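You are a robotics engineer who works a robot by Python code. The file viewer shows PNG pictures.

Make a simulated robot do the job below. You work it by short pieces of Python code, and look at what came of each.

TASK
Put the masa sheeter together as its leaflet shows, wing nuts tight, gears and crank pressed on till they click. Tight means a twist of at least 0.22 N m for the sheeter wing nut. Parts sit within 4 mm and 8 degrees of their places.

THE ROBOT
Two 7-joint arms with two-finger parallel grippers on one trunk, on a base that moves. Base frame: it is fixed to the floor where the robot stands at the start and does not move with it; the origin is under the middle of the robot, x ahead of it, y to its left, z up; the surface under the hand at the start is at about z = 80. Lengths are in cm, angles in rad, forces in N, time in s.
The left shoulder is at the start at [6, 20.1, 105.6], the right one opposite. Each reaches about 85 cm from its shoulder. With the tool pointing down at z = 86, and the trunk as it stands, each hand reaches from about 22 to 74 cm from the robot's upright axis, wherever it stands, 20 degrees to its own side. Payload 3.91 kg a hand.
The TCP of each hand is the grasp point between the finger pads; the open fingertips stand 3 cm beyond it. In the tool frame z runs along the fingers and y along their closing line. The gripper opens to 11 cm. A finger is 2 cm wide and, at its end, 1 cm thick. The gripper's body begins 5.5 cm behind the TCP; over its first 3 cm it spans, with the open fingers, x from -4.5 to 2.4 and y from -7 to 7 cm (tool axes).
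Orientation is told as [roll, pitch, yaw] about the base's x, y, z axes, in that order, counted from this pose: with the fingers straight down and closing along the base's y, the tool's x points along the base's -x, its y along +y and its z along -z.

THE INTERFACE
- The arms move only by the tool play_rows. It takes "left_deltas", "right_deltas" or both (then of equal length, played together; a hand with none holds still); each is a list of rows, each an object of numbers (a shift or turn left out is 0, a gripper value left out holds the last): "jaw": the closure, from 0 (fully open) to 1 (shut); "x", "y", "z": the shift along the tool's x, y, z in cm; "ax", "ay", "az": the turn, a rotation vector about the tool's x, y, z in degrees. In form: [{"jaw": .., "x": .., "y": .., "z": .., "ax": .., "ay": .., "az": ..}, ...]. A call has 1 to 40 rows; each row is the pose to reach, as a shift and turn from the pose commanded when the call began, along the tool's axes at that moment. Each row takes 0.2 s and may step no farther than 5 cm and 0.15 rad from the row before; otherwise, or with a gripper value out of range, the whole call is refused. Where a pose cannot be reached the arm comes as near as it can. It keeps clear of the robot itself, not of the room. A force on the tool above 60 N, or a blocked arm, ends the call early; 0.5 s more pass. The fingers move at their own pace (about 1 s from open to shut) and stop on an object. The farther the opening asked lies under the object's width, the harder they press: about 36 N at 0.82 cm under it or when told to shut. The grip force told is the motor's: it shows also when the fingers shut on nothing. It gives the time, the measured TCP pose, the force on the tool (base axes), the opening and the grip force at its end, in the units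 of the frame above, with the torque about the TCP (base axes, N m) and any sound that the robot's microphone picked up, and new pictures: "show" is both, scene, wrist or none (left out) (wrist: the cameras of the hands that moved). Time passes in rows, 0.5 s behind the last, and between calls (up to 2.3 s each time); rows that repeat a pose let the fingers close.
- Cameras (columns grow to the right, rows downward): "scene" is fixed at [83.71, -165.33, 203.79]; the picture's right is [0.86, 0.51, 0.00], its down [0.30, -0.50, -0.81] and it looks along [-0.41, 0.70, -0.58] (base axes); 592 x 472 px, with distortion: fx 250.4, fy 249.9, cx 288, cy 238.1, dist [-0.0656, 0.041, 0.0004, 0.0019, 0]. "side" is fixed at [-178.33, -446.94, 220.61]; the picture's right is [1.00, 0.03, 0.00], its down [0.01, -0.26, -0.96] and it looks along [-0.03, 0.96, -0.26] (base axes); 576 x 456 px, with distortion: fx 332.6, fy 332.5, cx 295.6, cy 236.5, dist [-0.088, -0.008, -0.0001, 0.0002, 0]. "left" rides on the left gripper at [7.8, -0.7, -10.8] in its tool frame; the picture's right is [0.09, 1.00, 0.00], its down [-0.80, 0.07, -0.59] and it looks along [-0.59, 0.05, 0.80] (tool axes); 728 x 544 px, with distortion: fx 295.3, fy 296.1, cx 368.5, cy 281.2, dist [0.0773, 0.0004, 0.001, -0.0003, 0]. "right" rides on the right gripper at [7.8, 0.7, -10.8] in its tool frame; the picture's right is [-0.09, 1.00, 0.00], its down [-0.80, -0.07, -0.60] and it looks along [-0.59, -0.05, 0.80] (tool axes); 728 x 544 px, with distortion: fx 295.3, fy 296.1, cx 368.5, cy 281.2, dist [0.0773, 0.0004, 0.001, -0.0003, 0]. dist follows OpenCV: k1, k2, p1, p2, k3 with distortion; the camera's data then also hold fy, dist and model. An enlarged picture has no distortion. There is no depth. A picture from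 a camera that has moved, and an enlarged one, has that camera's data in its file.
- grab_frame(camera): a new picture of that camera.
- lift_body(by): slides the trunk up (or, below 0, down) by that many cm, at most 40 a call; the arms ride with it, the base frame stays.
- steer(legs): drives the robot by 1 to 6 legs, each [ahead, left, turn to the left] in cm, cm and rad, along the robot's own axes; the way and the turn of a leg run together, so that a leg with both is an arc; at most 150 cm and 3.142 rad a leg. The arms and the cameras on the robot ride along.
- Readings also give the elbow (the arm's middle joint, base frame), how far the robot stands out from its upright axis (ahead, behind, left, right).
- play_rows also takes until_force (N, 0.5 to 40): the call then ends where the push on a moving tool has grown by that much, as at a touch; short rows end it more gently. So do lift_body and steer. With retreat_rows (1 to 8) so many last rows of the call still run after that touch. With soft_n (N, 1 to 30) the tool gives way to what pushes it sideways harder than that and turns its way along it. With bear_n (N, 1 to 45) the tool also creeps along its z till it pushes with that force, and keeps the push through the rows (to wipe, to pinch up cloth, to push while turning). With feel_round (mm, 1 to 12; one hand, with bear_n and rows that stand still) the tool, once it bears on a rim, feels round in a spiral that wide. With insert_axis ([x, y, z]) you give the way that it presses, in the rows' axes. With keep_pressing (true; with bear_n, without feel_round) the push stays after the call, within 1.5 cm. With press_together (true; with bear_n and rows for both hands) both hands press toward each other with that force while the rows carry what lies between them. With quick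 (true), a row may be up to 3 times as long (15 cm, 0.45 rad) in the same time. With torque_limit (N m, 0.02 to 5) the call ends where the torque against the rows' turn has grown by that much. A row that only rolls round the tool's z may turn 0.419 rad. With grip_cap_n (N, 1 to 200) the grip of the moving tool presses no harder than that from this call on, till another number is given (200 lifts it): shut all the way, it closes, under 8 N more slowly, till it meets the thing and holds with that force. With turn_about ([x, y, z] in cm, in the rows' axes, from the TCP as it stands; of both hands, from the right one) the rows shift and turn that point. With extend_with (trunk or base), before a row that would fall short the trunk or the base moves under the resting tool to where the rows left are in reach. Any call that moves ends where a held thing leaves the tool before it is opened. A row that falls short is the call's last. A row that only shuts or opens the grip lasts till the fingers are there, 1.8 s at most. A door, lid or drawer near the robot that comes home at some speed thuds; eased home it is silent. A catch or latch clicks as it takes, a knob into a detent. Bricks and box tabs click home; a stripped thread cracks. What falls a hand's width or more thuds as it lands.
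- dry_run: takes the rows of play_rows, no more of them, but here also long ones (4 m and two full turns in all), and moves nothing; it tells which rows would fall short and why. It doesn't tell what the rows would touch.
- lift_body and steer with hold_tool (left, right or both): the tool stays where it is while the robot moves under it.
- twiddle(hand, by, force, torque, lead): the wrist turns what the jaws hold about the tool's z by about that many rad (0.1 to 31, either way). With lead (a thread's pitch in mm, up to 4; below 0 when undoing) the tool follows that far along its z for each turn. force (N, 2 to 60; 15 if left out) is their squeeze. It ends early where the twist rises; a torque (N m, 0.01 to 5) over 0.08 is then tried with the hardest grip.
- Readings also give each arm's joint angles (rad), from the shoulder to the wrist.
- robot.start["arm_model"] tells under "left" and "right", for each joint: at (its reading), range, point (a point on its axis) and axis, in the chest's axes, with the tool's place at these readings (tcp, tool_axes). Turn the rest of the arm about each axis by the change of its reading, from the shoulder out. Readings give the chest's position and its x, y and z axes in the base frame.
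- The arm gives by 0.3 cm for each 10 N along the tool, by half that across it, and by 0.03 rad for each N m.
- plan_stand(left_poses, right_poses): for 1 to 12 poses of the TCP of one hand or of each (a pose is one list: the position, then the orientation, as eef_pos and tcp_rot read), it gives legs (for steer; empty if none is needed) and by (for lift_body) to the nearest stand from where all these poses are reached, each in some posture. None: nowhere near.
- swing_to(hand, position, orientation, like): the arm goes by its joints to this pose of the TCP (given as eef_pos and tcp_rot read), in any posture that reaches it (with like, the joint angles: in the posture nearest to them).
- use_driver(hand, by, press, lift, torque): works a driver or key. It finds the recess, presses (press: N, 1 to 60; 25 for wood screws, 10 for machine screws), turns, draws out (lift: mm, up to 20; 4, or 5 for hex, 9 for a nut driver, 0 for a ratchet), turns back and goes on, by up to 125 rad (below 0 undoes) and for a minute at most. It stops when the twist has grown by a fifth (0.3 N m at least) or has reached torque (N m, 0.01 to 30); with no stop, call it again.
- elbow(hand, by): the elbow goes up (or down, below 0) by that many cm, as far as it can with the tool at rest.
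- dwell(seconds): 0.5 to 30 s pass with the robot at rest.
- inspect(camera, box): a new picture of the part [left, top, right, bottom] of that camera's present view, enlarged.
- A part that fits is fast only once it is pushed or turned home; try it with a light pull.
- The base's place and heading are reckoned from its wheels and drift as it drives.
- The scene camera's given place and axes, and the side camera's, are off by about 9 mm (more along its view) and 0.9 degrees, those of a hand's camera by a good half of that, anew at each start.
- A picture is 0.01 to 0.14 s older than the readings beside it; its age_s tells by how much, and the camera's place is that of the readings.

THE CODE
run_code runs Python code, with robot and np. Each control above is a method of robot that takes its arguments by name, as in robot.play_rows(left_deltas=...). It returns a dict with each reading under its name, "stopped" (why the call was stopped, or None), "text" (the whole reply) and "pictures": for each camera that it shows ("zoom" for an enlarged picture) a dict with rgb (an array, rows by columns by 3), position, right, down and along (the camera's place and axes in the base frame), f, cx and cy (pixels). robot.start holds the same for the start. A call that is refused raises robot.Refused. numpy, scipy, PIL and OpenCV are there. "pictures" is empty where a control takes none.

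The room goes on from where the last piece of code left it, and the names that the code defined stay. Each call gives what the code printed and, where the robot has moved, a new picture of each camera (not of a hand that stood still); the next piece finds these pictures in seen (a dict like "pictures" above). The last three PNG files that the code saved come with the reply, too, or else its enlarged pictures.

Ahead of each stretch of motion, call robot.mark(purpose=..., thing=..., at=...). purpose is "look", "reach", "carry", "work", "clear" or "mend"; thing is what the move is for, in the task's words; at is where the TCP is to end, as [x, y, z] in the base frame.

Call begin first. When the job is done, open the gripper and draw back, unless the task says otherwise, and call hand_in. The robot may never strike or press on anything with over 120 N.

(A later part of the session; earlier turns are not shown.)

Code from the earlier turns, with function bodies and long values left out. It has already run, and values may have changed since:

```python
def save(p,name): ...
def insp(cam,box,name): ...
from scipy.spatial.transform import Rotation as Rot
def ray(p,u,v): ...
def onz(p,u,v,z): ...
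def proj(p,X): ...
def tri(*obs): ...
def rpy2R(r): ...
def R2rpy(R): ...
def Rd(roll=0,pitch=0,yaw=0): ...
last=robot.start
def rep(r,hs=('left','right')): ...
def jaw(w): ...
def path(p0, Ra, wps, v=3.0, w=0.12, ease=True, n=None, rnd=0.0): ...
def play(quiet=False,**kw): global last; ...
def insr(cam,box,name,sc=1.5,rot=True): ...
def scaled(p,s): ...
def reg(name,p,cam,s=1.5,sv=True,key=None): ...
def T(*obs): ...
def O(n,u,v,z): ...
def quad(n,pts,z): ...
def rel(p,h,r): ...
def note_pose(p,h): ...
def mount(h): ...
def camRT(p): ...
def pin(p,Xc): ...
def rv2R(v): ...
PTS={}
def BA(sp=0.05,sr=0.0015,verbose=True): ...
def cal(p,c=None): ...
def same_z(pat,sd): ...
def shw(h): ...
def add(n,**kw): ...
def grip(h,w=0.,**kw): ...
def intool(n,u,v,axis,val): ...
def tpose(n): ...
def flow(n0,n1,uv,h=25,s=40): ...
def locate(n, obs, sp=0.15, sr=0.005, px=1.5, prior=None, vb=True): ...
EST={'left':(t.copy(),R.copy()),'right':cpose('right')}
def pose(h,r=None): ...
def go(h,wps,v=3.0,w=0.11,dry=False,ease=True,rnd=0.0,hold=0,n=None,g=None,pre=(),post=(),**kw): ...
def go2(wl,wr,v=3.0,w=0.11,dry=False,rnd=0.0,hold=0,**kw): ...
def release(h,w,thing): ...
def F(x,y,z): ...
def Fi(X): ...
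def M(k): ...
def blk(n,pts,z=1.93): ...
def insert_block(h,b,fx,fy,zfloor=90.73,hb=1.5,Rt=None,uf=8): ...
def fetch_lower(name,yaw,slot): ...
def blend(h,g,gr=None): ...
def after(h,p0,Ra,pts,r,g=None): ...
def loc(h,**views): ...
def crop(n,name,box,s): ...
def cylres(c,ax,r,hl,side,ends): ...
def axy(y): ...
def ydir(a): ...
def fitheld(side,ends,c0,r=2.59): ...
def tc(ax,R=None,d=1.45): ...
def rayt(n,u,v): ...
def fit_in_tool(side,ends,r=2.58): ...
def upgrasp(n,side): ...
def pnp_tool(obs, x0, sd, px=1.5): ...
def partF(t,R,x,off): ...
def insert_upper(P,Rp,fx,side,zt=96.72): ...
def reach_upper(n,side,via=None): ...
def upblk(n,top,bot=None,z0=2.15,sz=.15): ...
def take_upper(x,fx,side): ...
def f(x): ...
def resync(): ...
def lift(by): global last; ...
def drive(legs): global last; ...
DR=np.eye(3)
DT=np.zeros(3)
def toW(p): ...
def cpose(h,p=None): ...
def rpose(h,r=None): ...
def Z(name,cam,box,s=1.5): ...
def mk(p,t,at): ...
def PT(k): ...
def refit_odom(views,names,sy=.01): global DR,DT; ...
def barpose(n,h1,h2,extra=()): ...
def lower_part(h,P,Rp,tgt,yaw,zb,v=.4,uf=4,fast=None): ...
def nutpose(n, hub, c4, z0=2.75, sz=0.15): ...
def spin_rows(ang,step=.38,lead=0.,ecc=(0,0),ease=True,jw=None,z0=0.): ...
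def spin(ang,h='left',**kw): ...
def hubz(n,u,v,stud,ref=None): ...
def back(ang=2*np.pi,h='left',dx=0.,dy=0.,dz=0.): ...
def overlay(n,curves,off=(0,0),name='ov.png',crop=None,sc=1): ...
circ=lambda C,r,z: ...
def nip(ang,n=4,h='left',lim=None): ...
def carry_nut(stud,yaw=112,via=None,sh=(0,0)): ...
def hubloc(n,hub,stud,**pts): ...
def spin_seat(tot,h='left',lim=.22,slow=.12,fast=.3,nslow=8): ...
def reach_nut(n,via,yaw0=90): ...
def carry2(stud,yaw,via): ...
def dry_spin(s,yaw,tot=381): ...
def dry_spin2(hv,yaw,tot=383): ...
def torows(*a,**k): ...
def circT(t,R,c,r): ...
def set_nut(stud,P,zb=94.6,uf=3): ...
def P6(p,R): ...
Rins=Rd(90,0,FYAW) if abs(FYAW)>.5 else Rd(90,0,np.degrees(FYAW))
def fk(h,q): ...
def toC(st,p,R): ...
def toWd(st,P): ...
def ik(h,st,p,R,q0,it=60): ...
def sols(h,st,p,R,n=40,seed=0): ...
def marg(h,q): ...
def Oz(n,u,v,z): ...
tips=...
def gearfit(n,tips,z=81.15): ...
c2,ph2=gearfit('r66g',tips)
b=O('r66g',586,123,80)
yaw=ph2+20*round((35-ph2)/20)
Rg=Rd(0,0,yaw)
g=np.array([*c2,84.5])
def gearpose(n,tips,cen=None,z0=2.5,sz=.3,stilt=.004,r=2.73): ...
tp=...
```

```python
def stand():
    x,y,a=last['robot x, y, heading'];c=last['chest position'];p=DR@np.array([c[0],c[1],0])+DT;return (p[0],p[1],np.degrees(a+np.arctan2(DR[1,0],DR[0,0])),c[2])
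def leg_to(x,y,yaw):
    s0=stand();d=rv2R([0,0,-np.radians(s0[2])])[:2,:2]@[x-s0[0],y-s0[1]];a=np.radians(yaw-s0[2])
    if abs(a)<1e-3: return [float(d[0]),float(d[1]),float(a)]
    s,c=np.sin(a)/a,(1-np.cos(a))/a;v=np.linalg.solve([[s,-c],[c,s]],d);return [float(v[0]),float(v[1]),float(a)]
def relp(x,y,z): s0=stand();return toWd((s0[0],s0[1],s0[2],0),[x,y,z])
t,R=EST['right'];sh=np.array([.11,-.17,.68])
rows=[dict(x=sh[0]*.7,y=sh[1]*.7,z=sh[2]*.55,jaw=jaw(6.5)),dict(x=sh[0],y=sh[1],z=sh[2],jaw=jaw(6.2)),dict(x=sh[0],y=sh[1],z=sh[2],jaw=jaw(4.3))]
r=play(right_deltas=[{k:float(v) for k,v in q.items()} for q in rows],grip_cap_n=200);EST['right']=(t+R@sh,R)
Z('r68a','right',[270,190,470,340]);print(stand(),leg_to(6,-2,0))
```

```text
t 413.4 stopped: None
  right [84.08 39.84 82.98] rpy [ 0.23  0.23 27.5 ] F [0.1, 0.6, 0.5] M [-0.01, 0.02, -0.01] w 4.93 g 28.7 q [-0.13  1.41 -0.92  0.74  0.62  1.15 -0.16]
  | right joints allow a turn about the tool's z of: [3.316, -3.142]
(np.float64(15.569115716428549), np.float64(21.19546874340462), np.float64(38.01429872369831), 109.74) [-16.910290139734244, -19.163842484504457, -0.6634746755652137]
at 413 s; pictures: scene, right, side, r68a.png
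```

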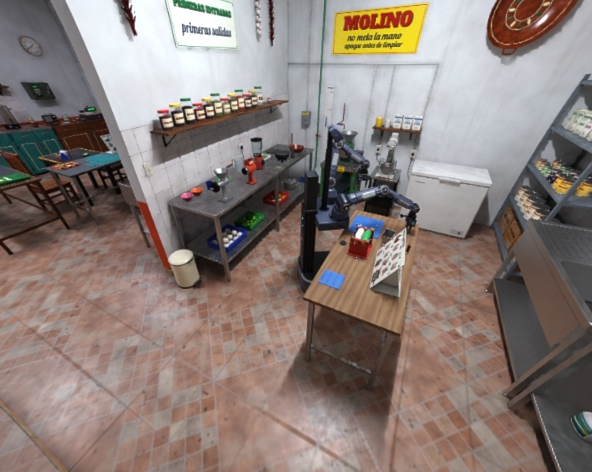

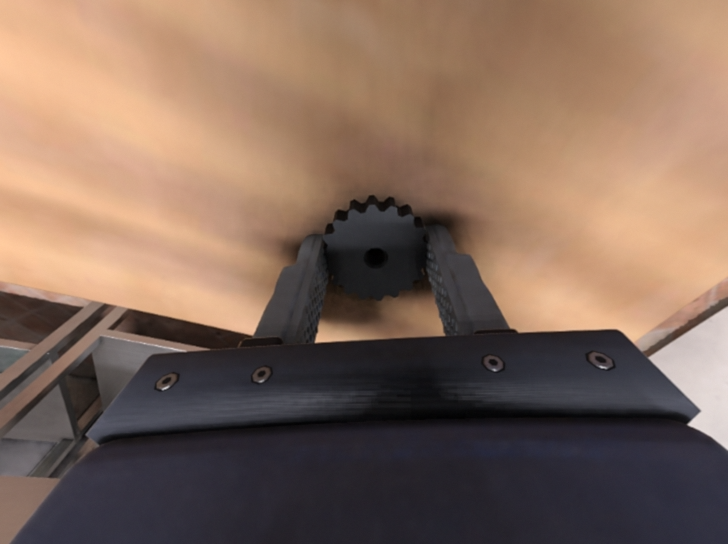

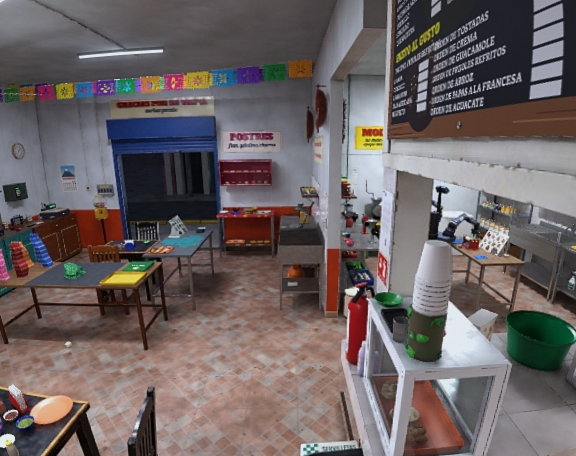

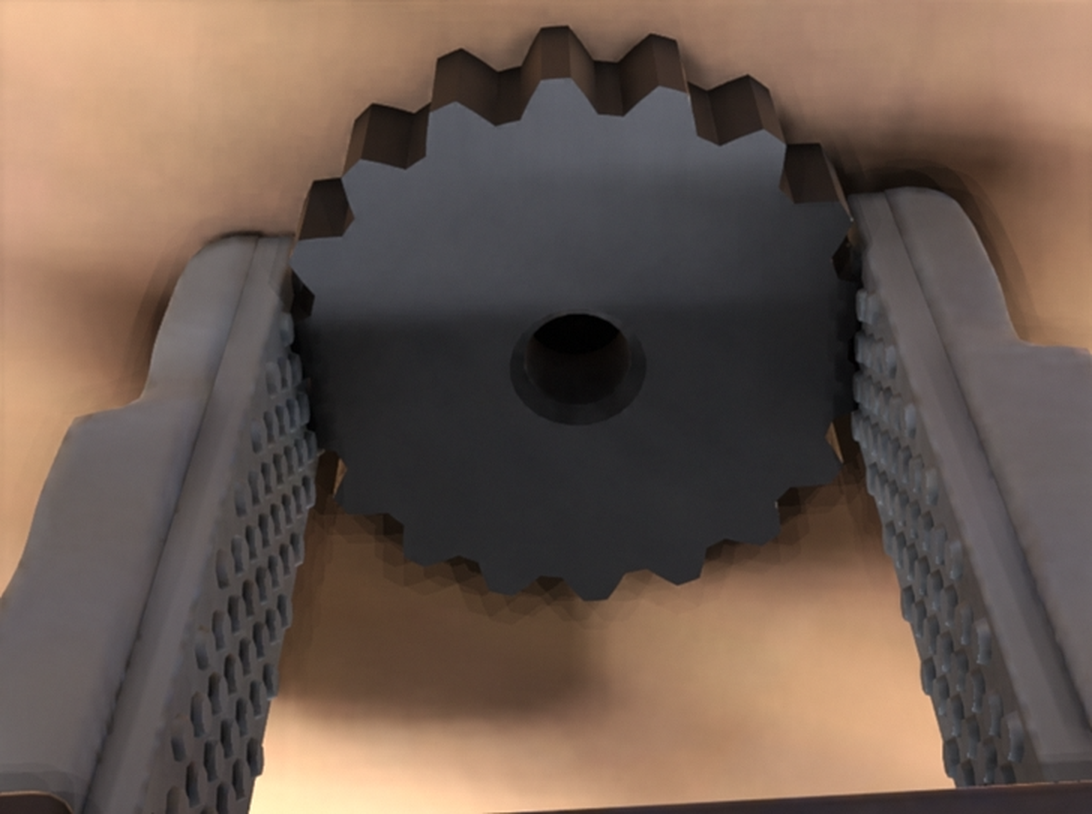

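```python
tp=dict(enumerate([(555,78),(675,89),(775,138),(845,215)]));tp.update({7:(769,540),8:(690,582),9:(597,600),10:(507,593),11:(415,560),12:(343,504),15:(295,252),16:(349,168),17:(444,106)})
xg=gearpose('r68a',tp,(578,368),z0=1.9)
t,R=EST['right'];mk('carry','gear',F(2.75,-12.8,92.18))
hd=stand()[2];pk=relp(45,-28,104.5)
wp=[(t+[0,0,3],R),([81.5,38,94],R),(pk,Rd(0,0,hd))]
d=go('right',wp,v=3.,rnd=.8,dry=True);assert 'every row' in d['text']
r=go('right',wp,v=3.,rnd=.8,pre=(0.,))
assert r['stopped'] is None and r['right_gripper_width']>4.6
r=drive([leg_to(6,-2,0)]);print(stand(),EST['right'][0])
Z('r69a','right',[270,190,470,340]);Z('r69b','right',[420,60,728,340]);Z('l69a','left',[400,100,728,340])
```

```text
part in tool [-0.01  0.01  1.91] [-0.14 -0.12  0.02] res [ 1.2  1.4 -1.8  1.2  0.  -0.4  1.9 -2.5  3.5 -1.3 -0.7 -0.7 -0.5 -0.5 -4.7 -0.6 -0.2  0.3 -0.7  1.2 -0.9 -0.5  2.7  0.6 -0.9  1.4  0.6  0.1]
13 every row is in reach
t 416.7 stopped: None
  right [ 67.95  26.65 104.48] rpy [ 0.11  0.17 37.87] F [-0.5, 1.0, -0.7] M [-0.01, 0.0, 0.0] w 4.91 g 35.5 q [-0.77  0.64 -1.2   1.71  0.29  1.07 -0.44]
  | right joints allow a turn about the tool's z of: [4.014, -2.967]
  est [ 68.24  26.86 104.46] [ 0.02  0.06 38.01]
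t 419.2 stopped: None
  left [ 45.85  19.93 104.04] rpy [ -0.06   0.   -89.84] F [-0.4, -0.1, -0.3] M [0.01, -0.01, -0.02] w 5.96 g 0.1 q [ 0.02  0.26  0.15  1.93 -0.45  1.04 -1.2 ]
  right [ 51.1  -29.99 104.47] rpy [-0.29  0.   -0.29] F [-0.3, 0.3, -0.5] M [0.01, 0.0, 0.0] w 4.91 g 35.4 q [-0.78  0.64 -1.21  1.71  0.29  1.06 -0.44]
[6.02, -1.78, -0.007] [6.12, -1.87, 109.67] [50.4, 28.7, 38.4, 33.6]
(np.float64(6.295863791026082), np.float64(-1.7475497748291895), np.float64(-0.2592819910406835), 109.67) [ 51.38 -29.72 104.39]
at 419 s; pictures: scene, right, left, side, r69a.png, r69b.png, l69a.png
```

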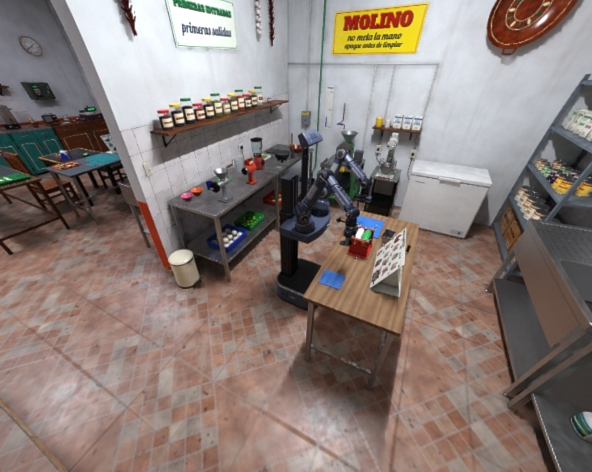

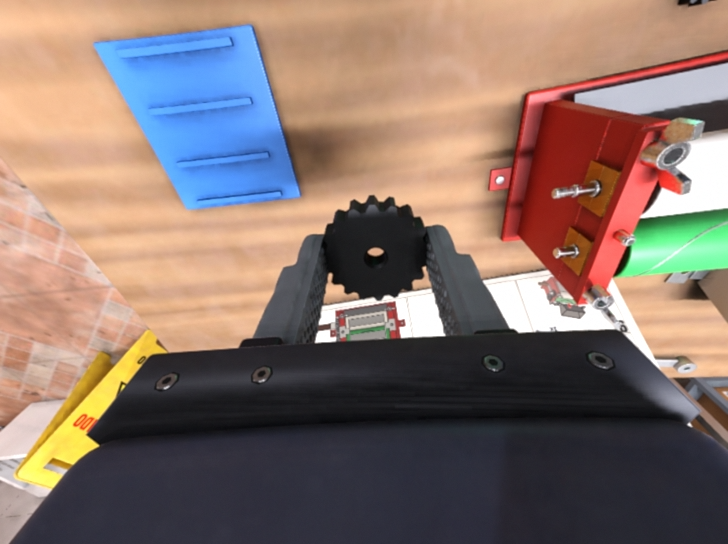

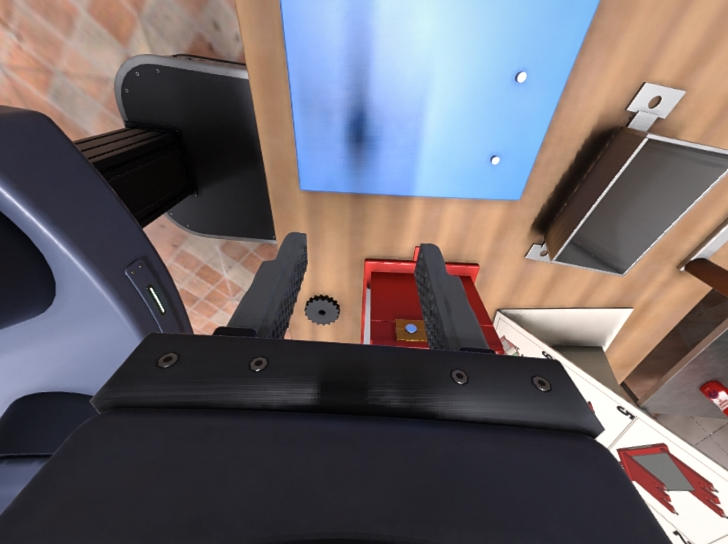

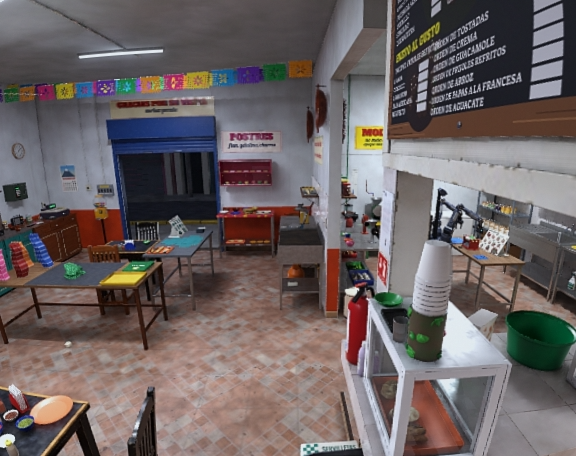

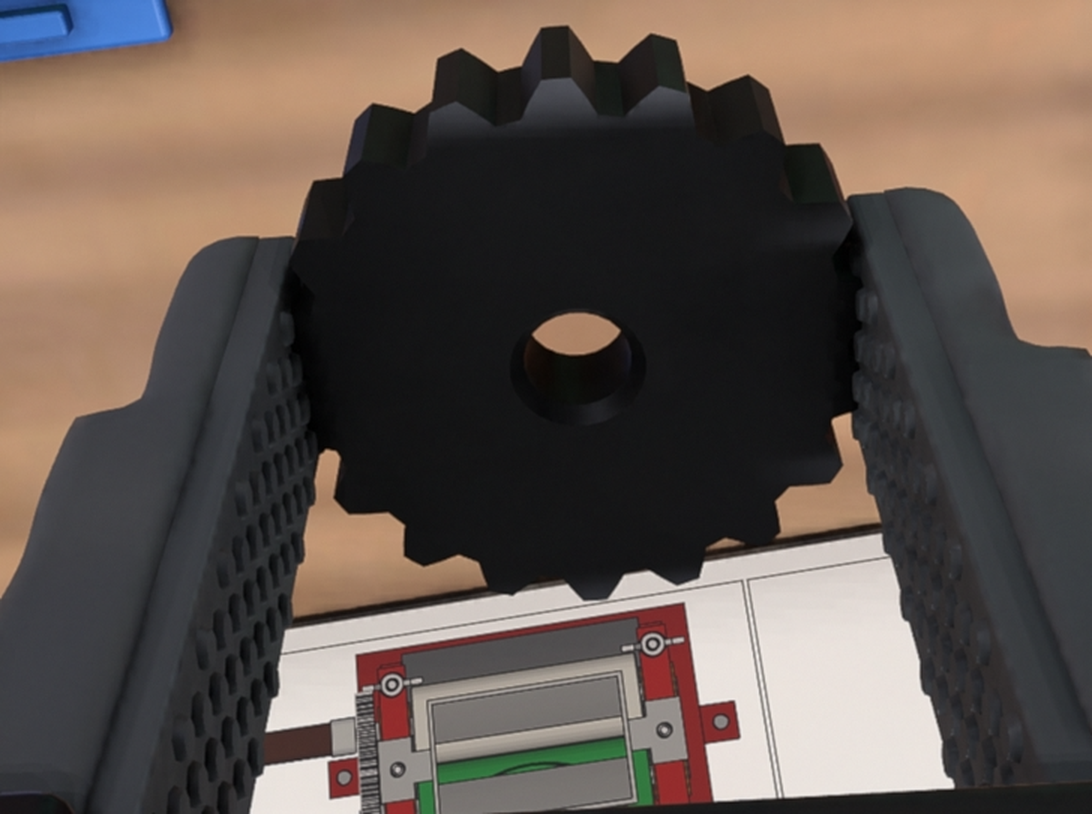

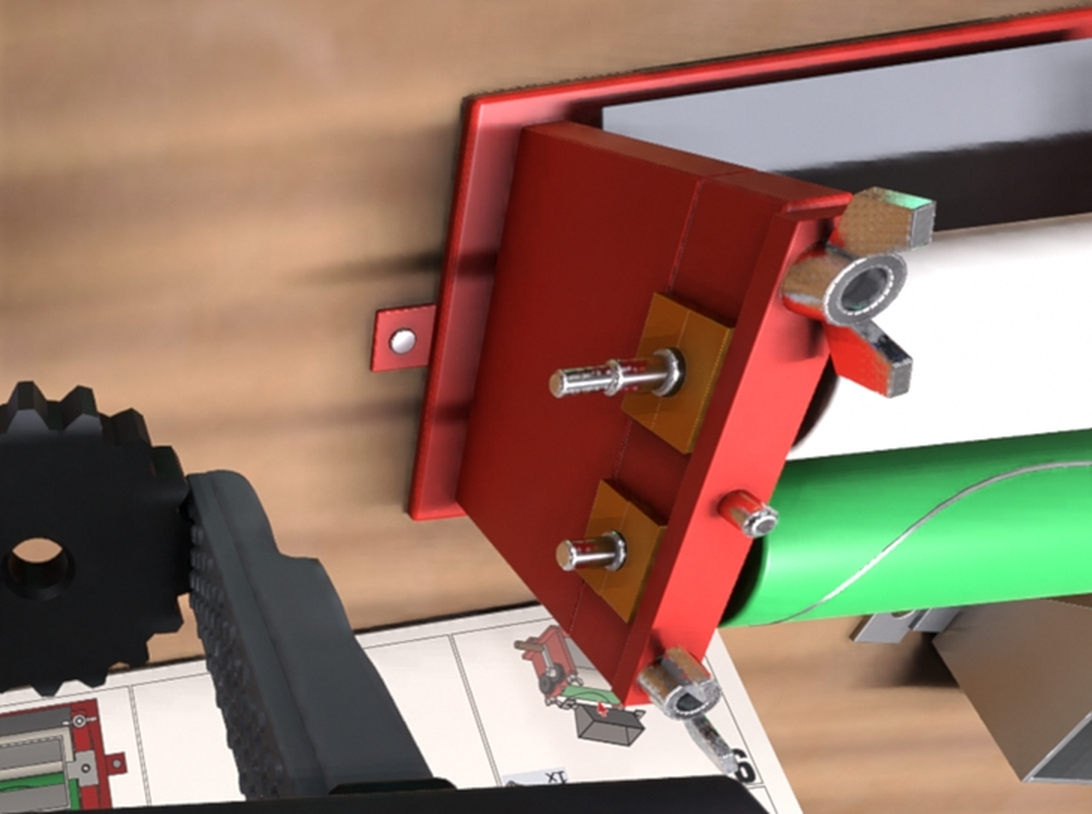

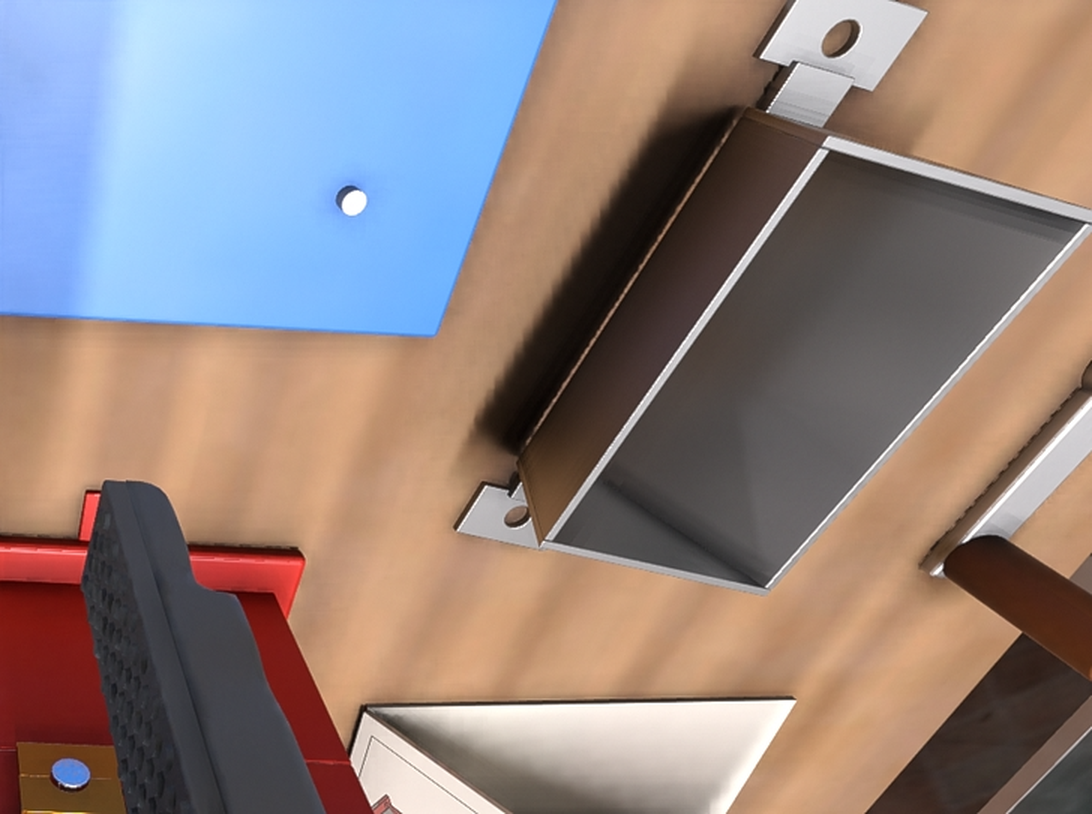

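```python
Z('l69g','left',[292,286,352,334])
vv=dict(r69b=dict(boltR=(402,341),tipW=(557,383),tipG=(564,555),pinR=(763,522),bRBo=(621,703)),l69a=dict(peg1=(354,201),hopH2=(840,38),rimFR=(768,594),matFR=(436,335)))
refit_odom(vv,['r69a','r69b','l69a','l69g']);resync()
t,R=loc('right',r69b=vv['r69b'])
print(Fi(T(('r69b',557,383),('r61a',399,233),('l59s',832,346),('l61c',459,570))[0]),Fi(T(('r69b',564,555),('r61b',161,140),('l59s',434,283),('r65b',454,447))[0]))
AG=np.array([2.77,92.16]);AW=np.array([-2.68,92.2])
wp=[(F(1,-22.5,98),Rd(50,0,1.5)),(F(AG[0],-19,92.5),Rd(88,0,2.6)),(F(AG[0],-15.0,AG[1]),Rins)]
d=go('right',wp,v=2.5,w=.12,rnd=.8,dry=True)
p0,Ra=pose('right');pts=path(p0,Ra,wp+[(F(AG[0],-12.5,AG[1]),Rins)],2.5,.12,True,rnd=.8);print(robot.dry_run(right_deltas=torows(p0,Ra,pts))['text'])
```

```text
drift [ 0.11 -0.36] -0.05812858215956262 res [ 0.2 -0.7 -0.6 -0.6 -0.7 -0.7  0.5  1.6  0.6  0.6  0.4  0.3  0.6 -0.  -0.5 -0.7 -0.8  0.3]
left [-0.01 -0.   -0.02] [ 0.06  0.07 -0.04]
right [0.01 0.   0.08] [ 0.11 -0.02 -0.02]
corr [ 0.01 -0.03  0.11] [ 0.14  0.02 -0.02] res px [ 0.2 -0.4 -0.6 -0.5 -0.7 -0.8  0.3  1.4  0.7  0.3] 
 tool [ 51.51 -30.1  104.42] [-0.08  0.06 -0.1 ]
 in frame [ -5.08 -25.84 104.42]
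[ -2.68 -12.3   92.21] [  2.77 -10.9   92.17]
17 every row is in reach
every row is in reach
at 419 s; pictures: scene, side, l69g.png
```

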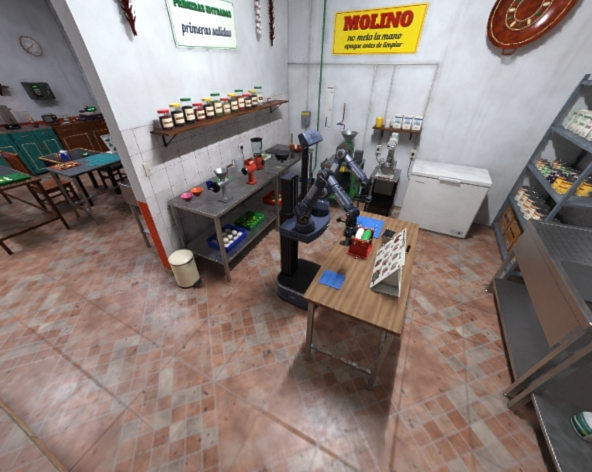

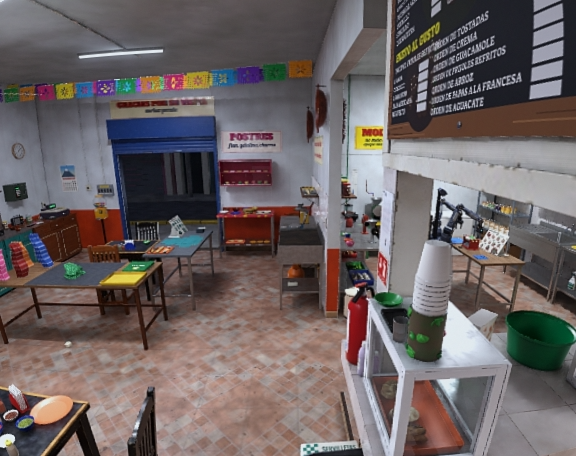

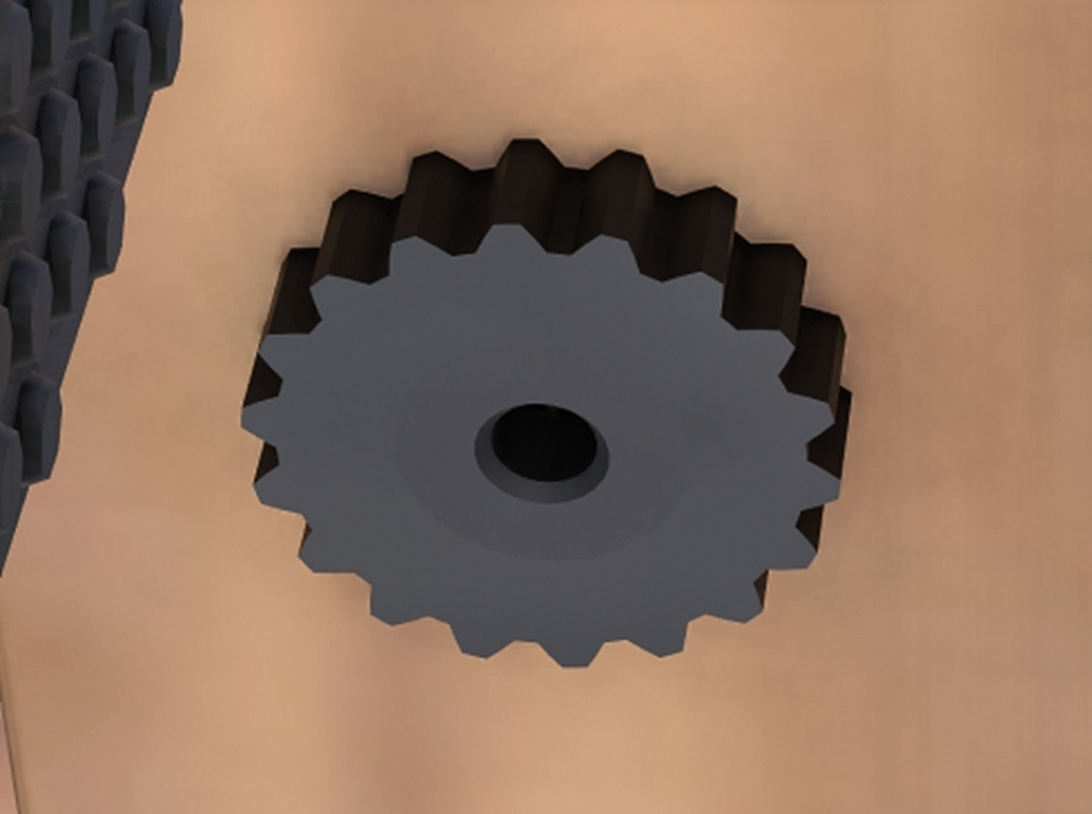

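```python
tips1=[(505,225),(614,238),(713,277),(788,339),(832,413),(839,490),(812,560),(754,616),(671,654),(575,666),(474,655),(382,619),(306,564),(257,494),(242,416),(263,342),(319,281),(404,238)]
c1,ph1=gearfit('l69g',tips1,81.2)
r=go('right',wp,v=2.5,w=.12,rnd=.8)
Z('r70a','right',[230,60,530,300]);Z('r70b','right',[300,150,460,270])
```

```text
centre [41.16 -3.69] r 2.729 0.006 tooth phase 16.6 [ 0.4  0.  -0.1 -0.2 -0.2 -0.2 -0.   0.2 -0.1  0.1 -0.1  0.1  0.2  0.2 -0.1 -0.1  0.1 -0.1]
t 423.0 stopped: None
  right [ 58.42 -18.68  92.24] rpy [89.73 -0.11  2.23] F [-0.1, 0.5, 0.3] M [-0.03, 0.04, 0.01] w 4.91 g 35.7 q [ 0.29  1.2  -0.26  1.23  1.18  1.74 -0.99]
  | right joints allow a turn about the tool's z of: [4.014, -2.094]
  est [ 58.84 -18.89  92.17] [89.85 -0.08  2.51]
at 423 s; pictures: scene, right, side, r70a.png, r70b.png
```

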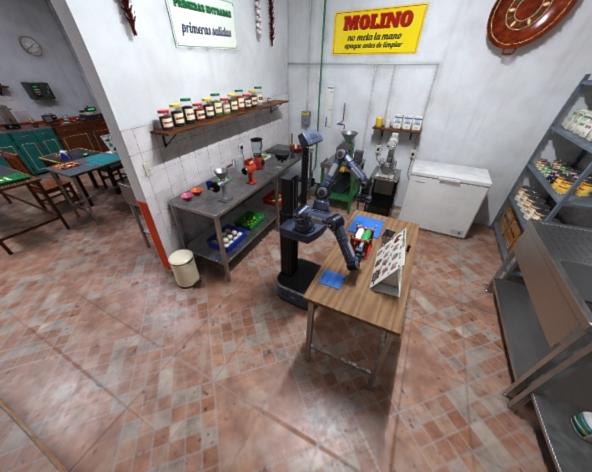

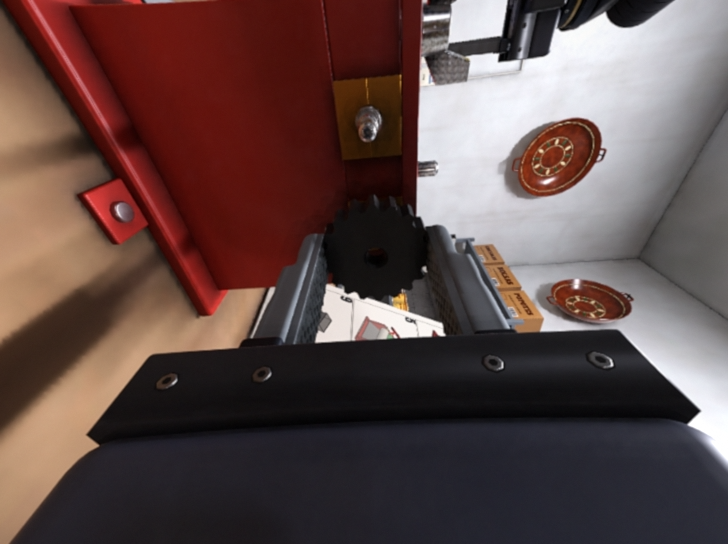

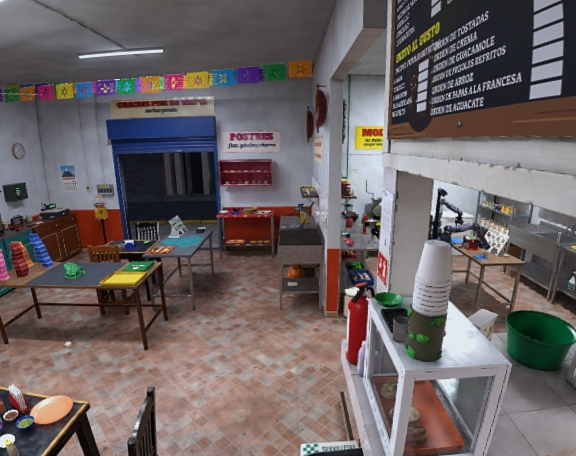

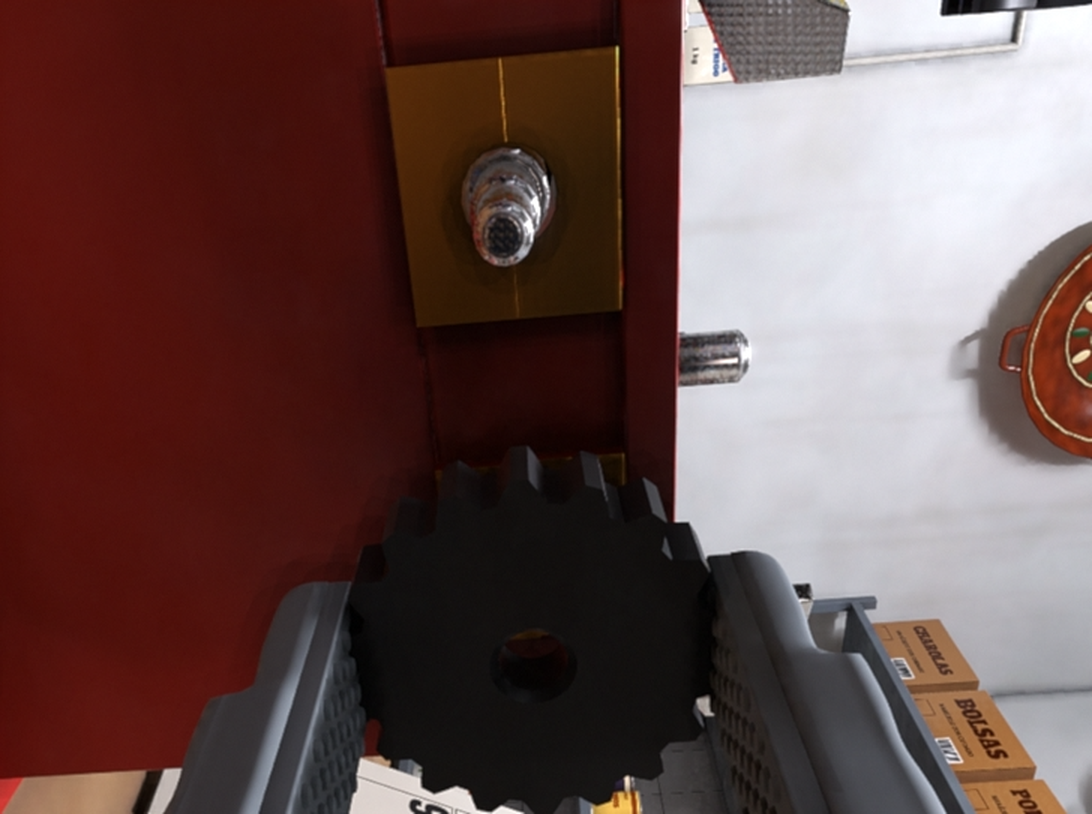

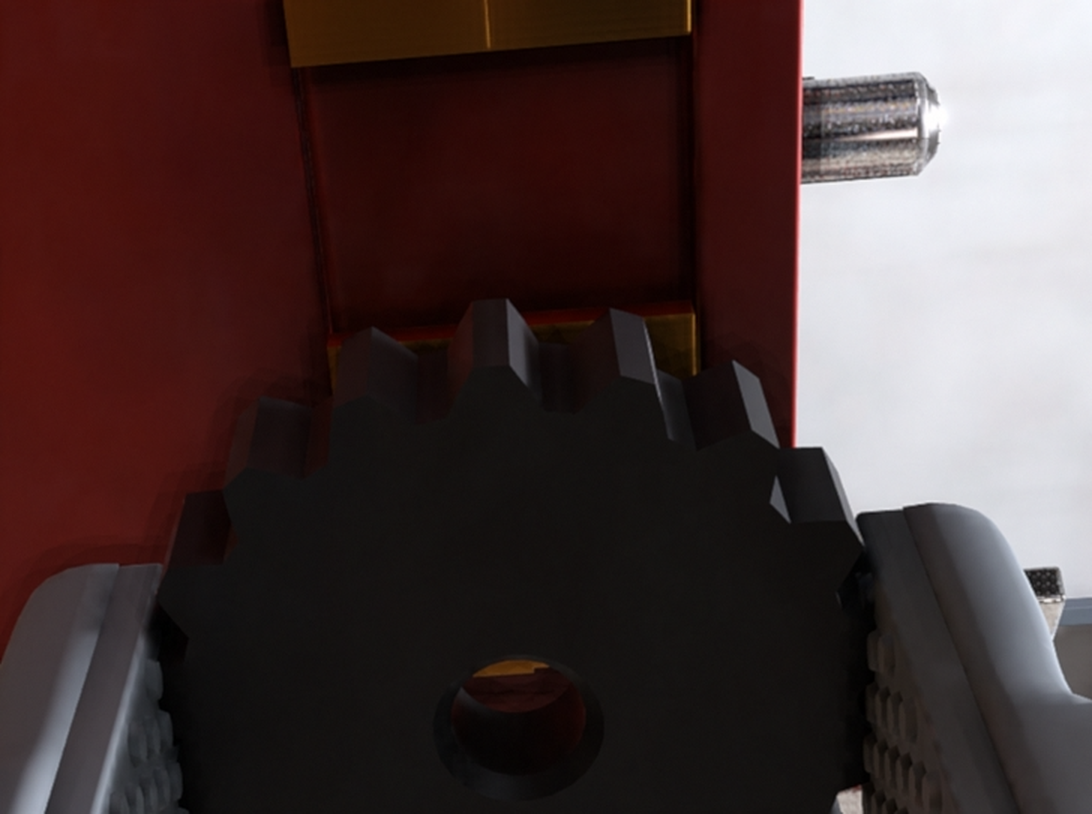

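```python
for k,o in dict(wLF=[('r61a',449,145),('r69b',654,292),('l59s',871,521)],wUF=[('r61a',579,194),('r69b',729,327),('l59s',857,602)],wLR=[('r61a',384,276),('r69b',621,409),('l59s',691,451)],wUR=[('r61a',502,330),('r69b',688,454),('l59s',653,522)],
  plB=[('r69b',456,503),('r65b',345,556),('l59s',412,183)]).items():
    X,e=T(*o);PTS[k]=X;print(k,Fi(X),e)
Z('r70c','right',[60,150,260,330])
```

```text
wLF [-4.25 -9.56 90.75] [0.02 0.03 0.02]
wUF [-4.24 -9.44 93.72] [0.01 0.03 0.02]
wLR [-1.07 -9.54 90.8 ] [0.02 0.03 0.02]
wUR [-1.06 -9.44 93.74] [0.03 0.05 0.04]
plB [ 6.75 -9.33 81.72] [0.04 0.   0.04]
at 423 s; pictures: r70c.png
```

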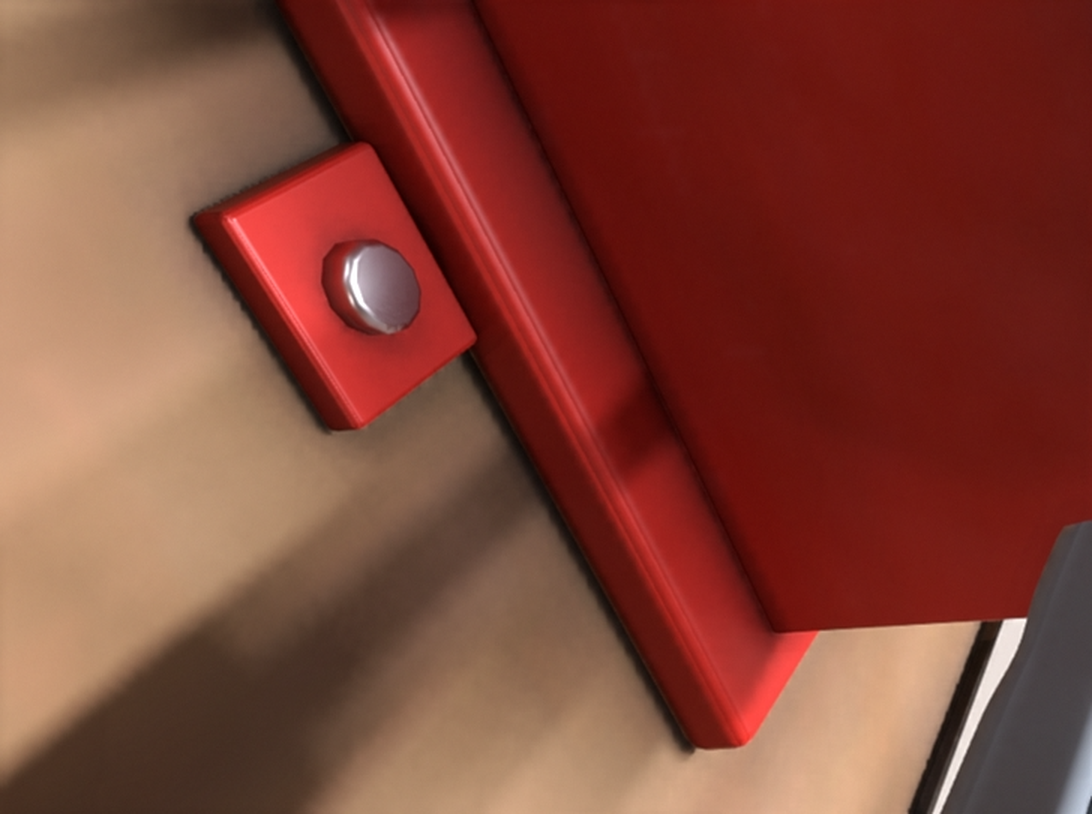

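```python
t,R=loc('right',r70a=dict(tipW=(502,237),pinR=(750,356),wLF=(386,68),wUF=(619,46),wLR=(417,328),wUR=(622,311)),r70c=dict(boltR=(384,287),plB=(776,632)))
G=np.array([-.01,.01,3.11]);print('bore mouth',Fi(t+R@G),'axis in frame',rv2R([0,0,-np.radians(2.6)])@R[:,2], 'tip',Fi(PTS['tipG']))
# rear block's front corners as a check
for uv in [(328,346),(694,312)]:
    o,d=ray(cal('r70b'),*uv);o=Fi(o);d=rv2R([0,0,-np.radians(2.6)])@d;print(o+d*(-9.52-o[1])/d[1])
```

```text
corr [-0.03  0.07  0.11] [-0.19  0.17  0.33] res px [ 3.  -1.8 -1.1  1.1 -1.1  1.3 -2.3  1.5  3.9 -0.   0.3 -0.4 -9.7  0.4 32.4 -3.2] 
 tool [ 58.81 -18.79  92.18] [89.49 -0.02  2.83]
 in frame [  2.73 -14.87  92.18]
bore mouth [  2.73 -11.76  92.16] axis in frame [-0.    1.   -0.01] tip [  2.78 -10.89  92.15]
[ 1.1  -9.52 90.75]
[ 1.04 -9.52 93.72]
at 423 s; pictures: none, as the robot has not moved
```

```python
base=dict(tipW=(502,237),pinR=(750,356),wLF=(386,68),wUF=(619,46),wLR=(417,328),wUR=(622,311))
for vv in (dict(r70a=base,r70c=dict(boltR=(384,287))),dict(r70a=base)):
    t,R=loc('right',**vv);print('bore mouth',Fi(t+R@G),'axis',rv2R([0,0,-np.radians(2.6)])@R[:,2])
print(T(('r70c',384,287),('r65b',234,237),('l59s',755,184)),PTS['boltR']);print(Fi(T(('r70c',776,632),('r65b',345,556),('l59s',412,183))[0]))
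print(Fi(T(('r70a',502,237),('r69b',557,383),('l59s',832,346))[0]))
```

```text
corr [-0.14  0.05  0.21] [-0.52  0.28 -0.05] res px [ 2.  -0.4 -0.5 -0.3 -0.9  1.5 -2.4  1.2  4.6 -0.7  0.6 -1.2 -1.1 -0.4] 
 tool [ 58.78 -18.86  92.2 ] [89.16  0.1   2.46]
 in frame [  2.7  -14.94  92.2 ]
bore mouth [  2.72 -11.83  92.16] axis [ 0.    1.   -0.01]
corr [-0.11  0.17  0.12] [-0.22 -0.01 -0.02] res px [ 2.5 -0.7 -1.   1.5 -2.  -0.5 -1.6  0.4  2.7 -0.4  0.1 -0.1] 
 tool [ 58.8  -18.74  92.2 ] [89.45 -0.2   2.48]
 in frame [  2.72 -14.82  92.2 ]
bore mouth [  2.74 -11.71  92.18] axis [ 0.    1.   -0.01]
(array([ 55.97, -16.07,  80.76]), array([0.02, 0.01, 0.01])) [ 55.99 -16.02  80.53]
[ 6.91 -9.16 81.14]
[ -2.67 -12.3   92.18]
at 423 s; pictures: none, as the robot has not moved
```

```python
PTS['boltR']=np.array([55.975,-16.06,80.76]);PTS['plB']=F(6.91,-9.16,81.14);PTS['tipW']=F(-2.675,-12.3,92.2)
t,R=loc('right',r70a=base,r70c=dict(boltR=(384,287),plB=(776,632)));B=t+R@G;print('bore mouth',Fi(B))
Rc=EST['right'][1];dR=Rins@R.T;Rn=dR@Rc;print('turn',np.degrees(Rot.from_matrix(dR).as_rotvec()))
def push_to(h,t,Rc,Rn,Gm,ax,y0,y1,v=.2,Ract=Rins,**kw):
    p1=F(ax[0],y0,ax[1])-Ract@Gm;p2=F(ax[0],y1,ax[1])-Ract@Gm
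    pts=[(p1,Rn,None)]+path(p1,Rn,[(p2,Rn)],v=v,ease=False)
    r=play(**{h+'_deltas':torows(t,Rc,pts)},**kw)
    pm=(cpose(h)[0]+rpose(h)[0])/2;print('measured tcp',Fi(pm),'mouth y',Fi(pm+Ract@Gm)[1].round(2),len(pts),'rows')
    u=(p2-p1)/np.linalg.norm(p2-p1);EST[h]=(p1+u*((pm-p1)@u) if r['stopped'] else p2,Rn);return r
mk('carry','gear',F(2.76,-12.8,92.17))
r=push_to('right',t,Rc,Rn,G,(2.76,92.17),-11.4,-9.6,until_force=6)
Z('r71a','right',[230,60,530,300]);Z('r71b','right',[300,170,460,290])
```

```text
corr [-0.11  0.18  0.1 ] [-0.15  0.05  0.01] res px [ 2.3 -0.3 -0.8  1.3 -2.2 -0.5 -1.7  0.2  2.7 -0.2  0.3 -0.2  0.1 -0.2 -0.1  0. ] 
 tool [ 58.81 -18.73  92.19] [89.52 -0.15  2.51]
 in frame [  2.73 -14.81  92.19]
bore mouth [  2.74 -11.7   92.18]
turn [0.48 0.17 0.09]
t 425.5 stopped: None
  right [ 58.44 -16.67  92.16] rpy [90.41 -0.17  2.75] F [-0.7, -1.3, -0.2] M [0.01, 0.0, -0.01] w 4.91 g 35.5 q [ 0.27  1.2  -0.24  1.25  1.19  1.71 -1.  ]
  | right joints allow a turn about the tool's z of: [4.014, -2.094]
measured tcp [  2.81 -12.97  92.1 ] mouth y -9.86 11 rows
at 426 s; pictures: scene, right, side, r71a.png, r71b.png
```

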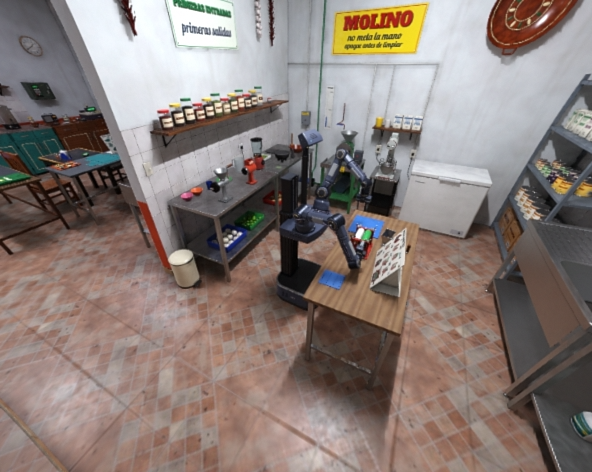

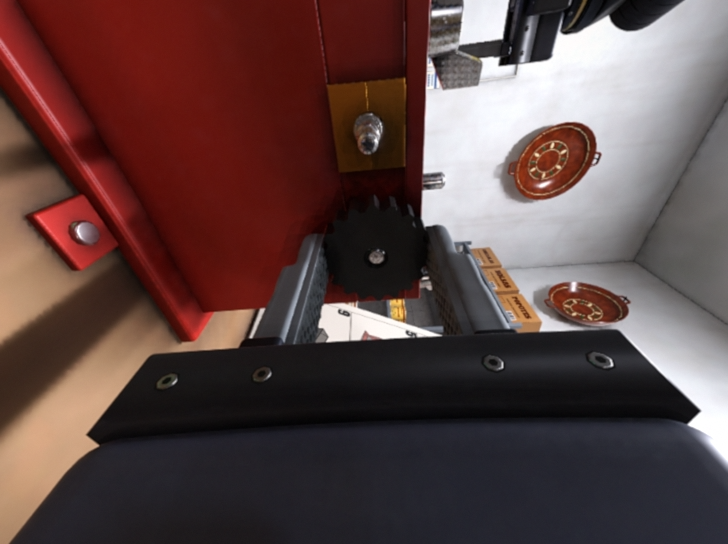

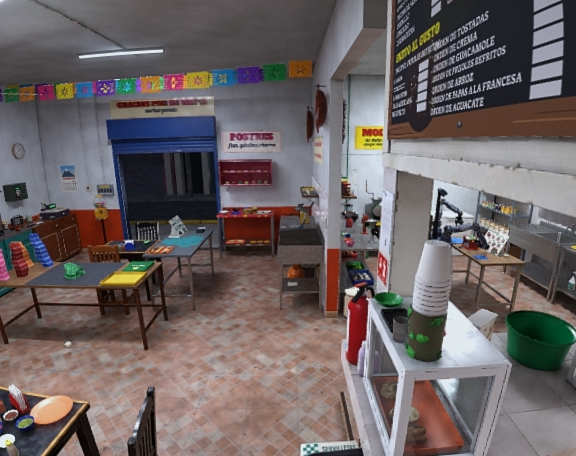

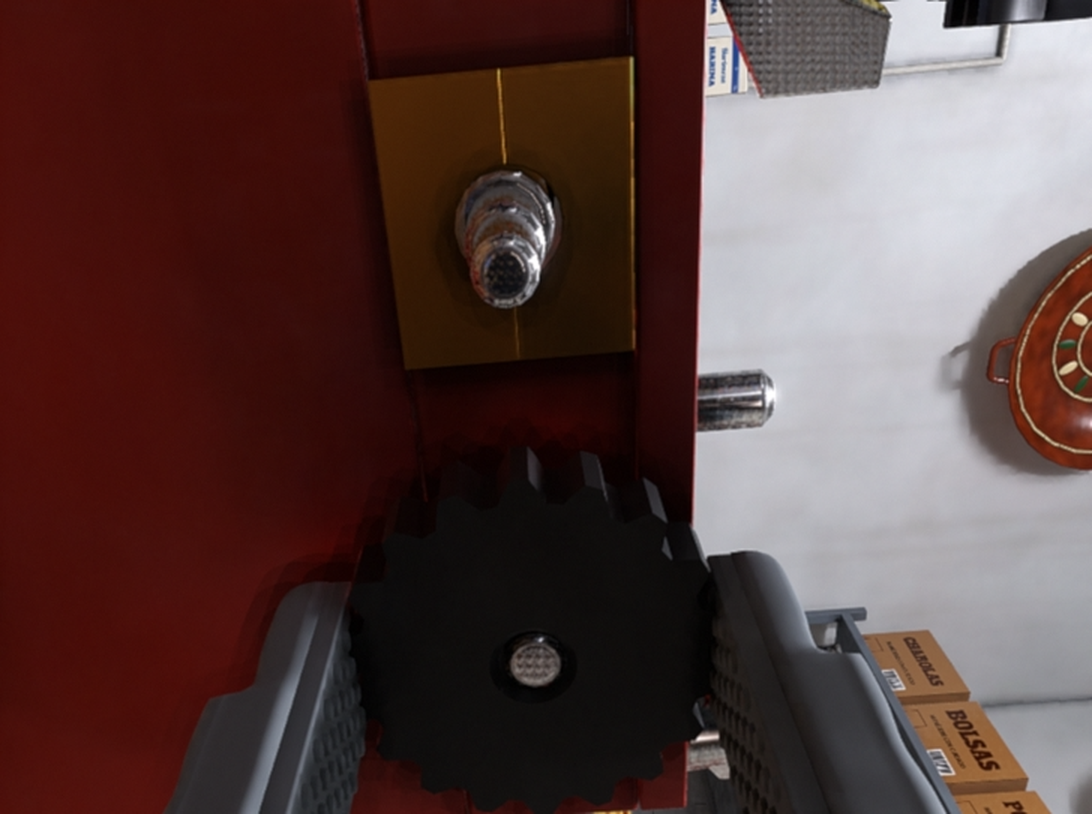

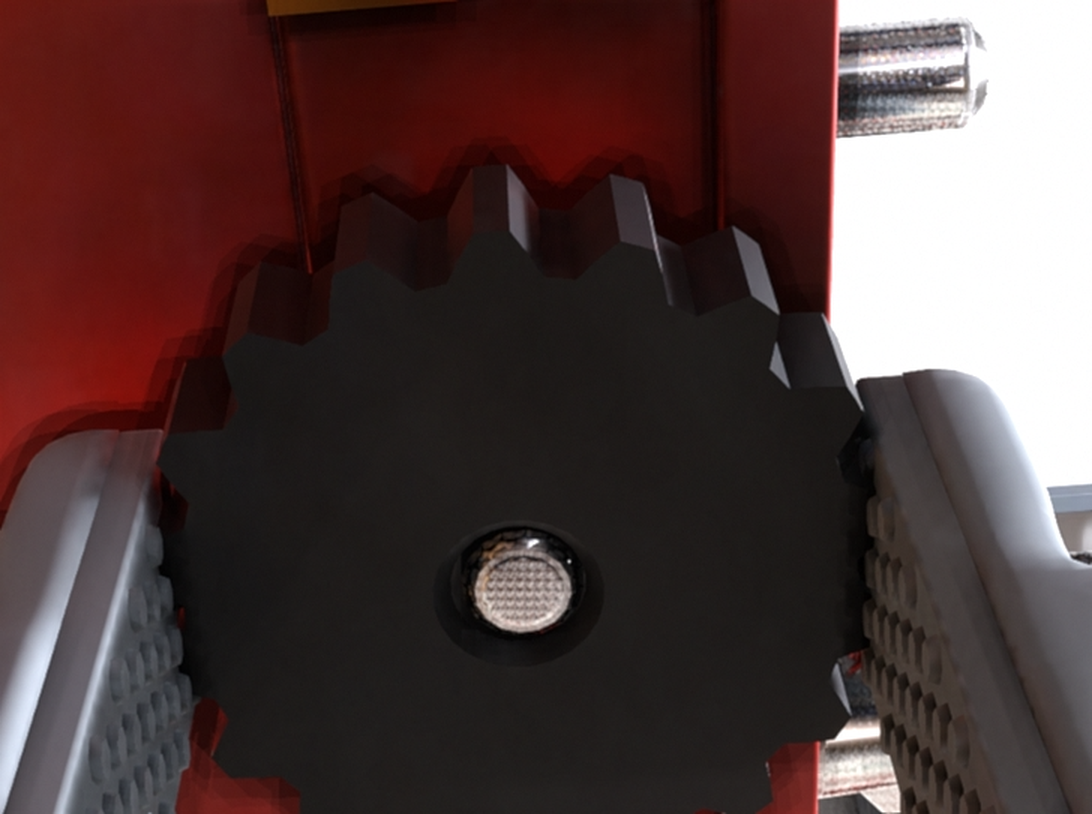

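```python
t,R=loc('right',r71a=dict(tipW=(506,273),pinR=(775,397),wLF=(369,80),wUF=(633,57),wLR=(405,369),wUR=(635,351)));print('mouth',Fi(t+R@G))
mk('work','gear',t+R@[0,0,.3])
def press(h,d,st=.08,**kw):
    n=int(np.ceil(abs(d)/st));r=play(**{h+'_deltas':[dict(z=float(d*(i+1)/n)) for i in range(n)]},**kw)
    print('tcp',Fi((cpose(h)[0]+rpose(h)[0])/2));return r
r=press('right',.9,until_force=22)
Z('r72a','right',[230,60,530,300]);Z('r72b','right',[300,170,460,290])
```

```text
corr [-0.09  0.19  0.14] [-0.15 -0.01  0.11] res px [ 1.1  0.3 -2.   1.9 -1.2 -0.3 -0.9 -0.7  4.2 -0.1  0.1 -0.9] 
 tool [ 58.74 -16.74  92.15] [90.21 -0.31  3.06]
 in frame [  2.75 -12.82  92.15]
mouth [ 2.73 -9.71 92.17]
t 428.1 stopped: None
  right [ 58.38 -16.48  92.21] rpy [90.41 -0.23  2.64] F [-0.7, -11.9, 3.6] M [-0.05, 0.01, 0.05] w 4.91 g 35.9 q [ 0.26  1.2  -0.24  1.26  1.19  1.7  -1.01]
  | right joints allow a turn about the tool's z of: [4.014, -2.094]
  | heard: snap
tcp [  2.81 -12.77  92.19]
at 428 s; pictures: scene, side, r72a.png, r72b.png
```

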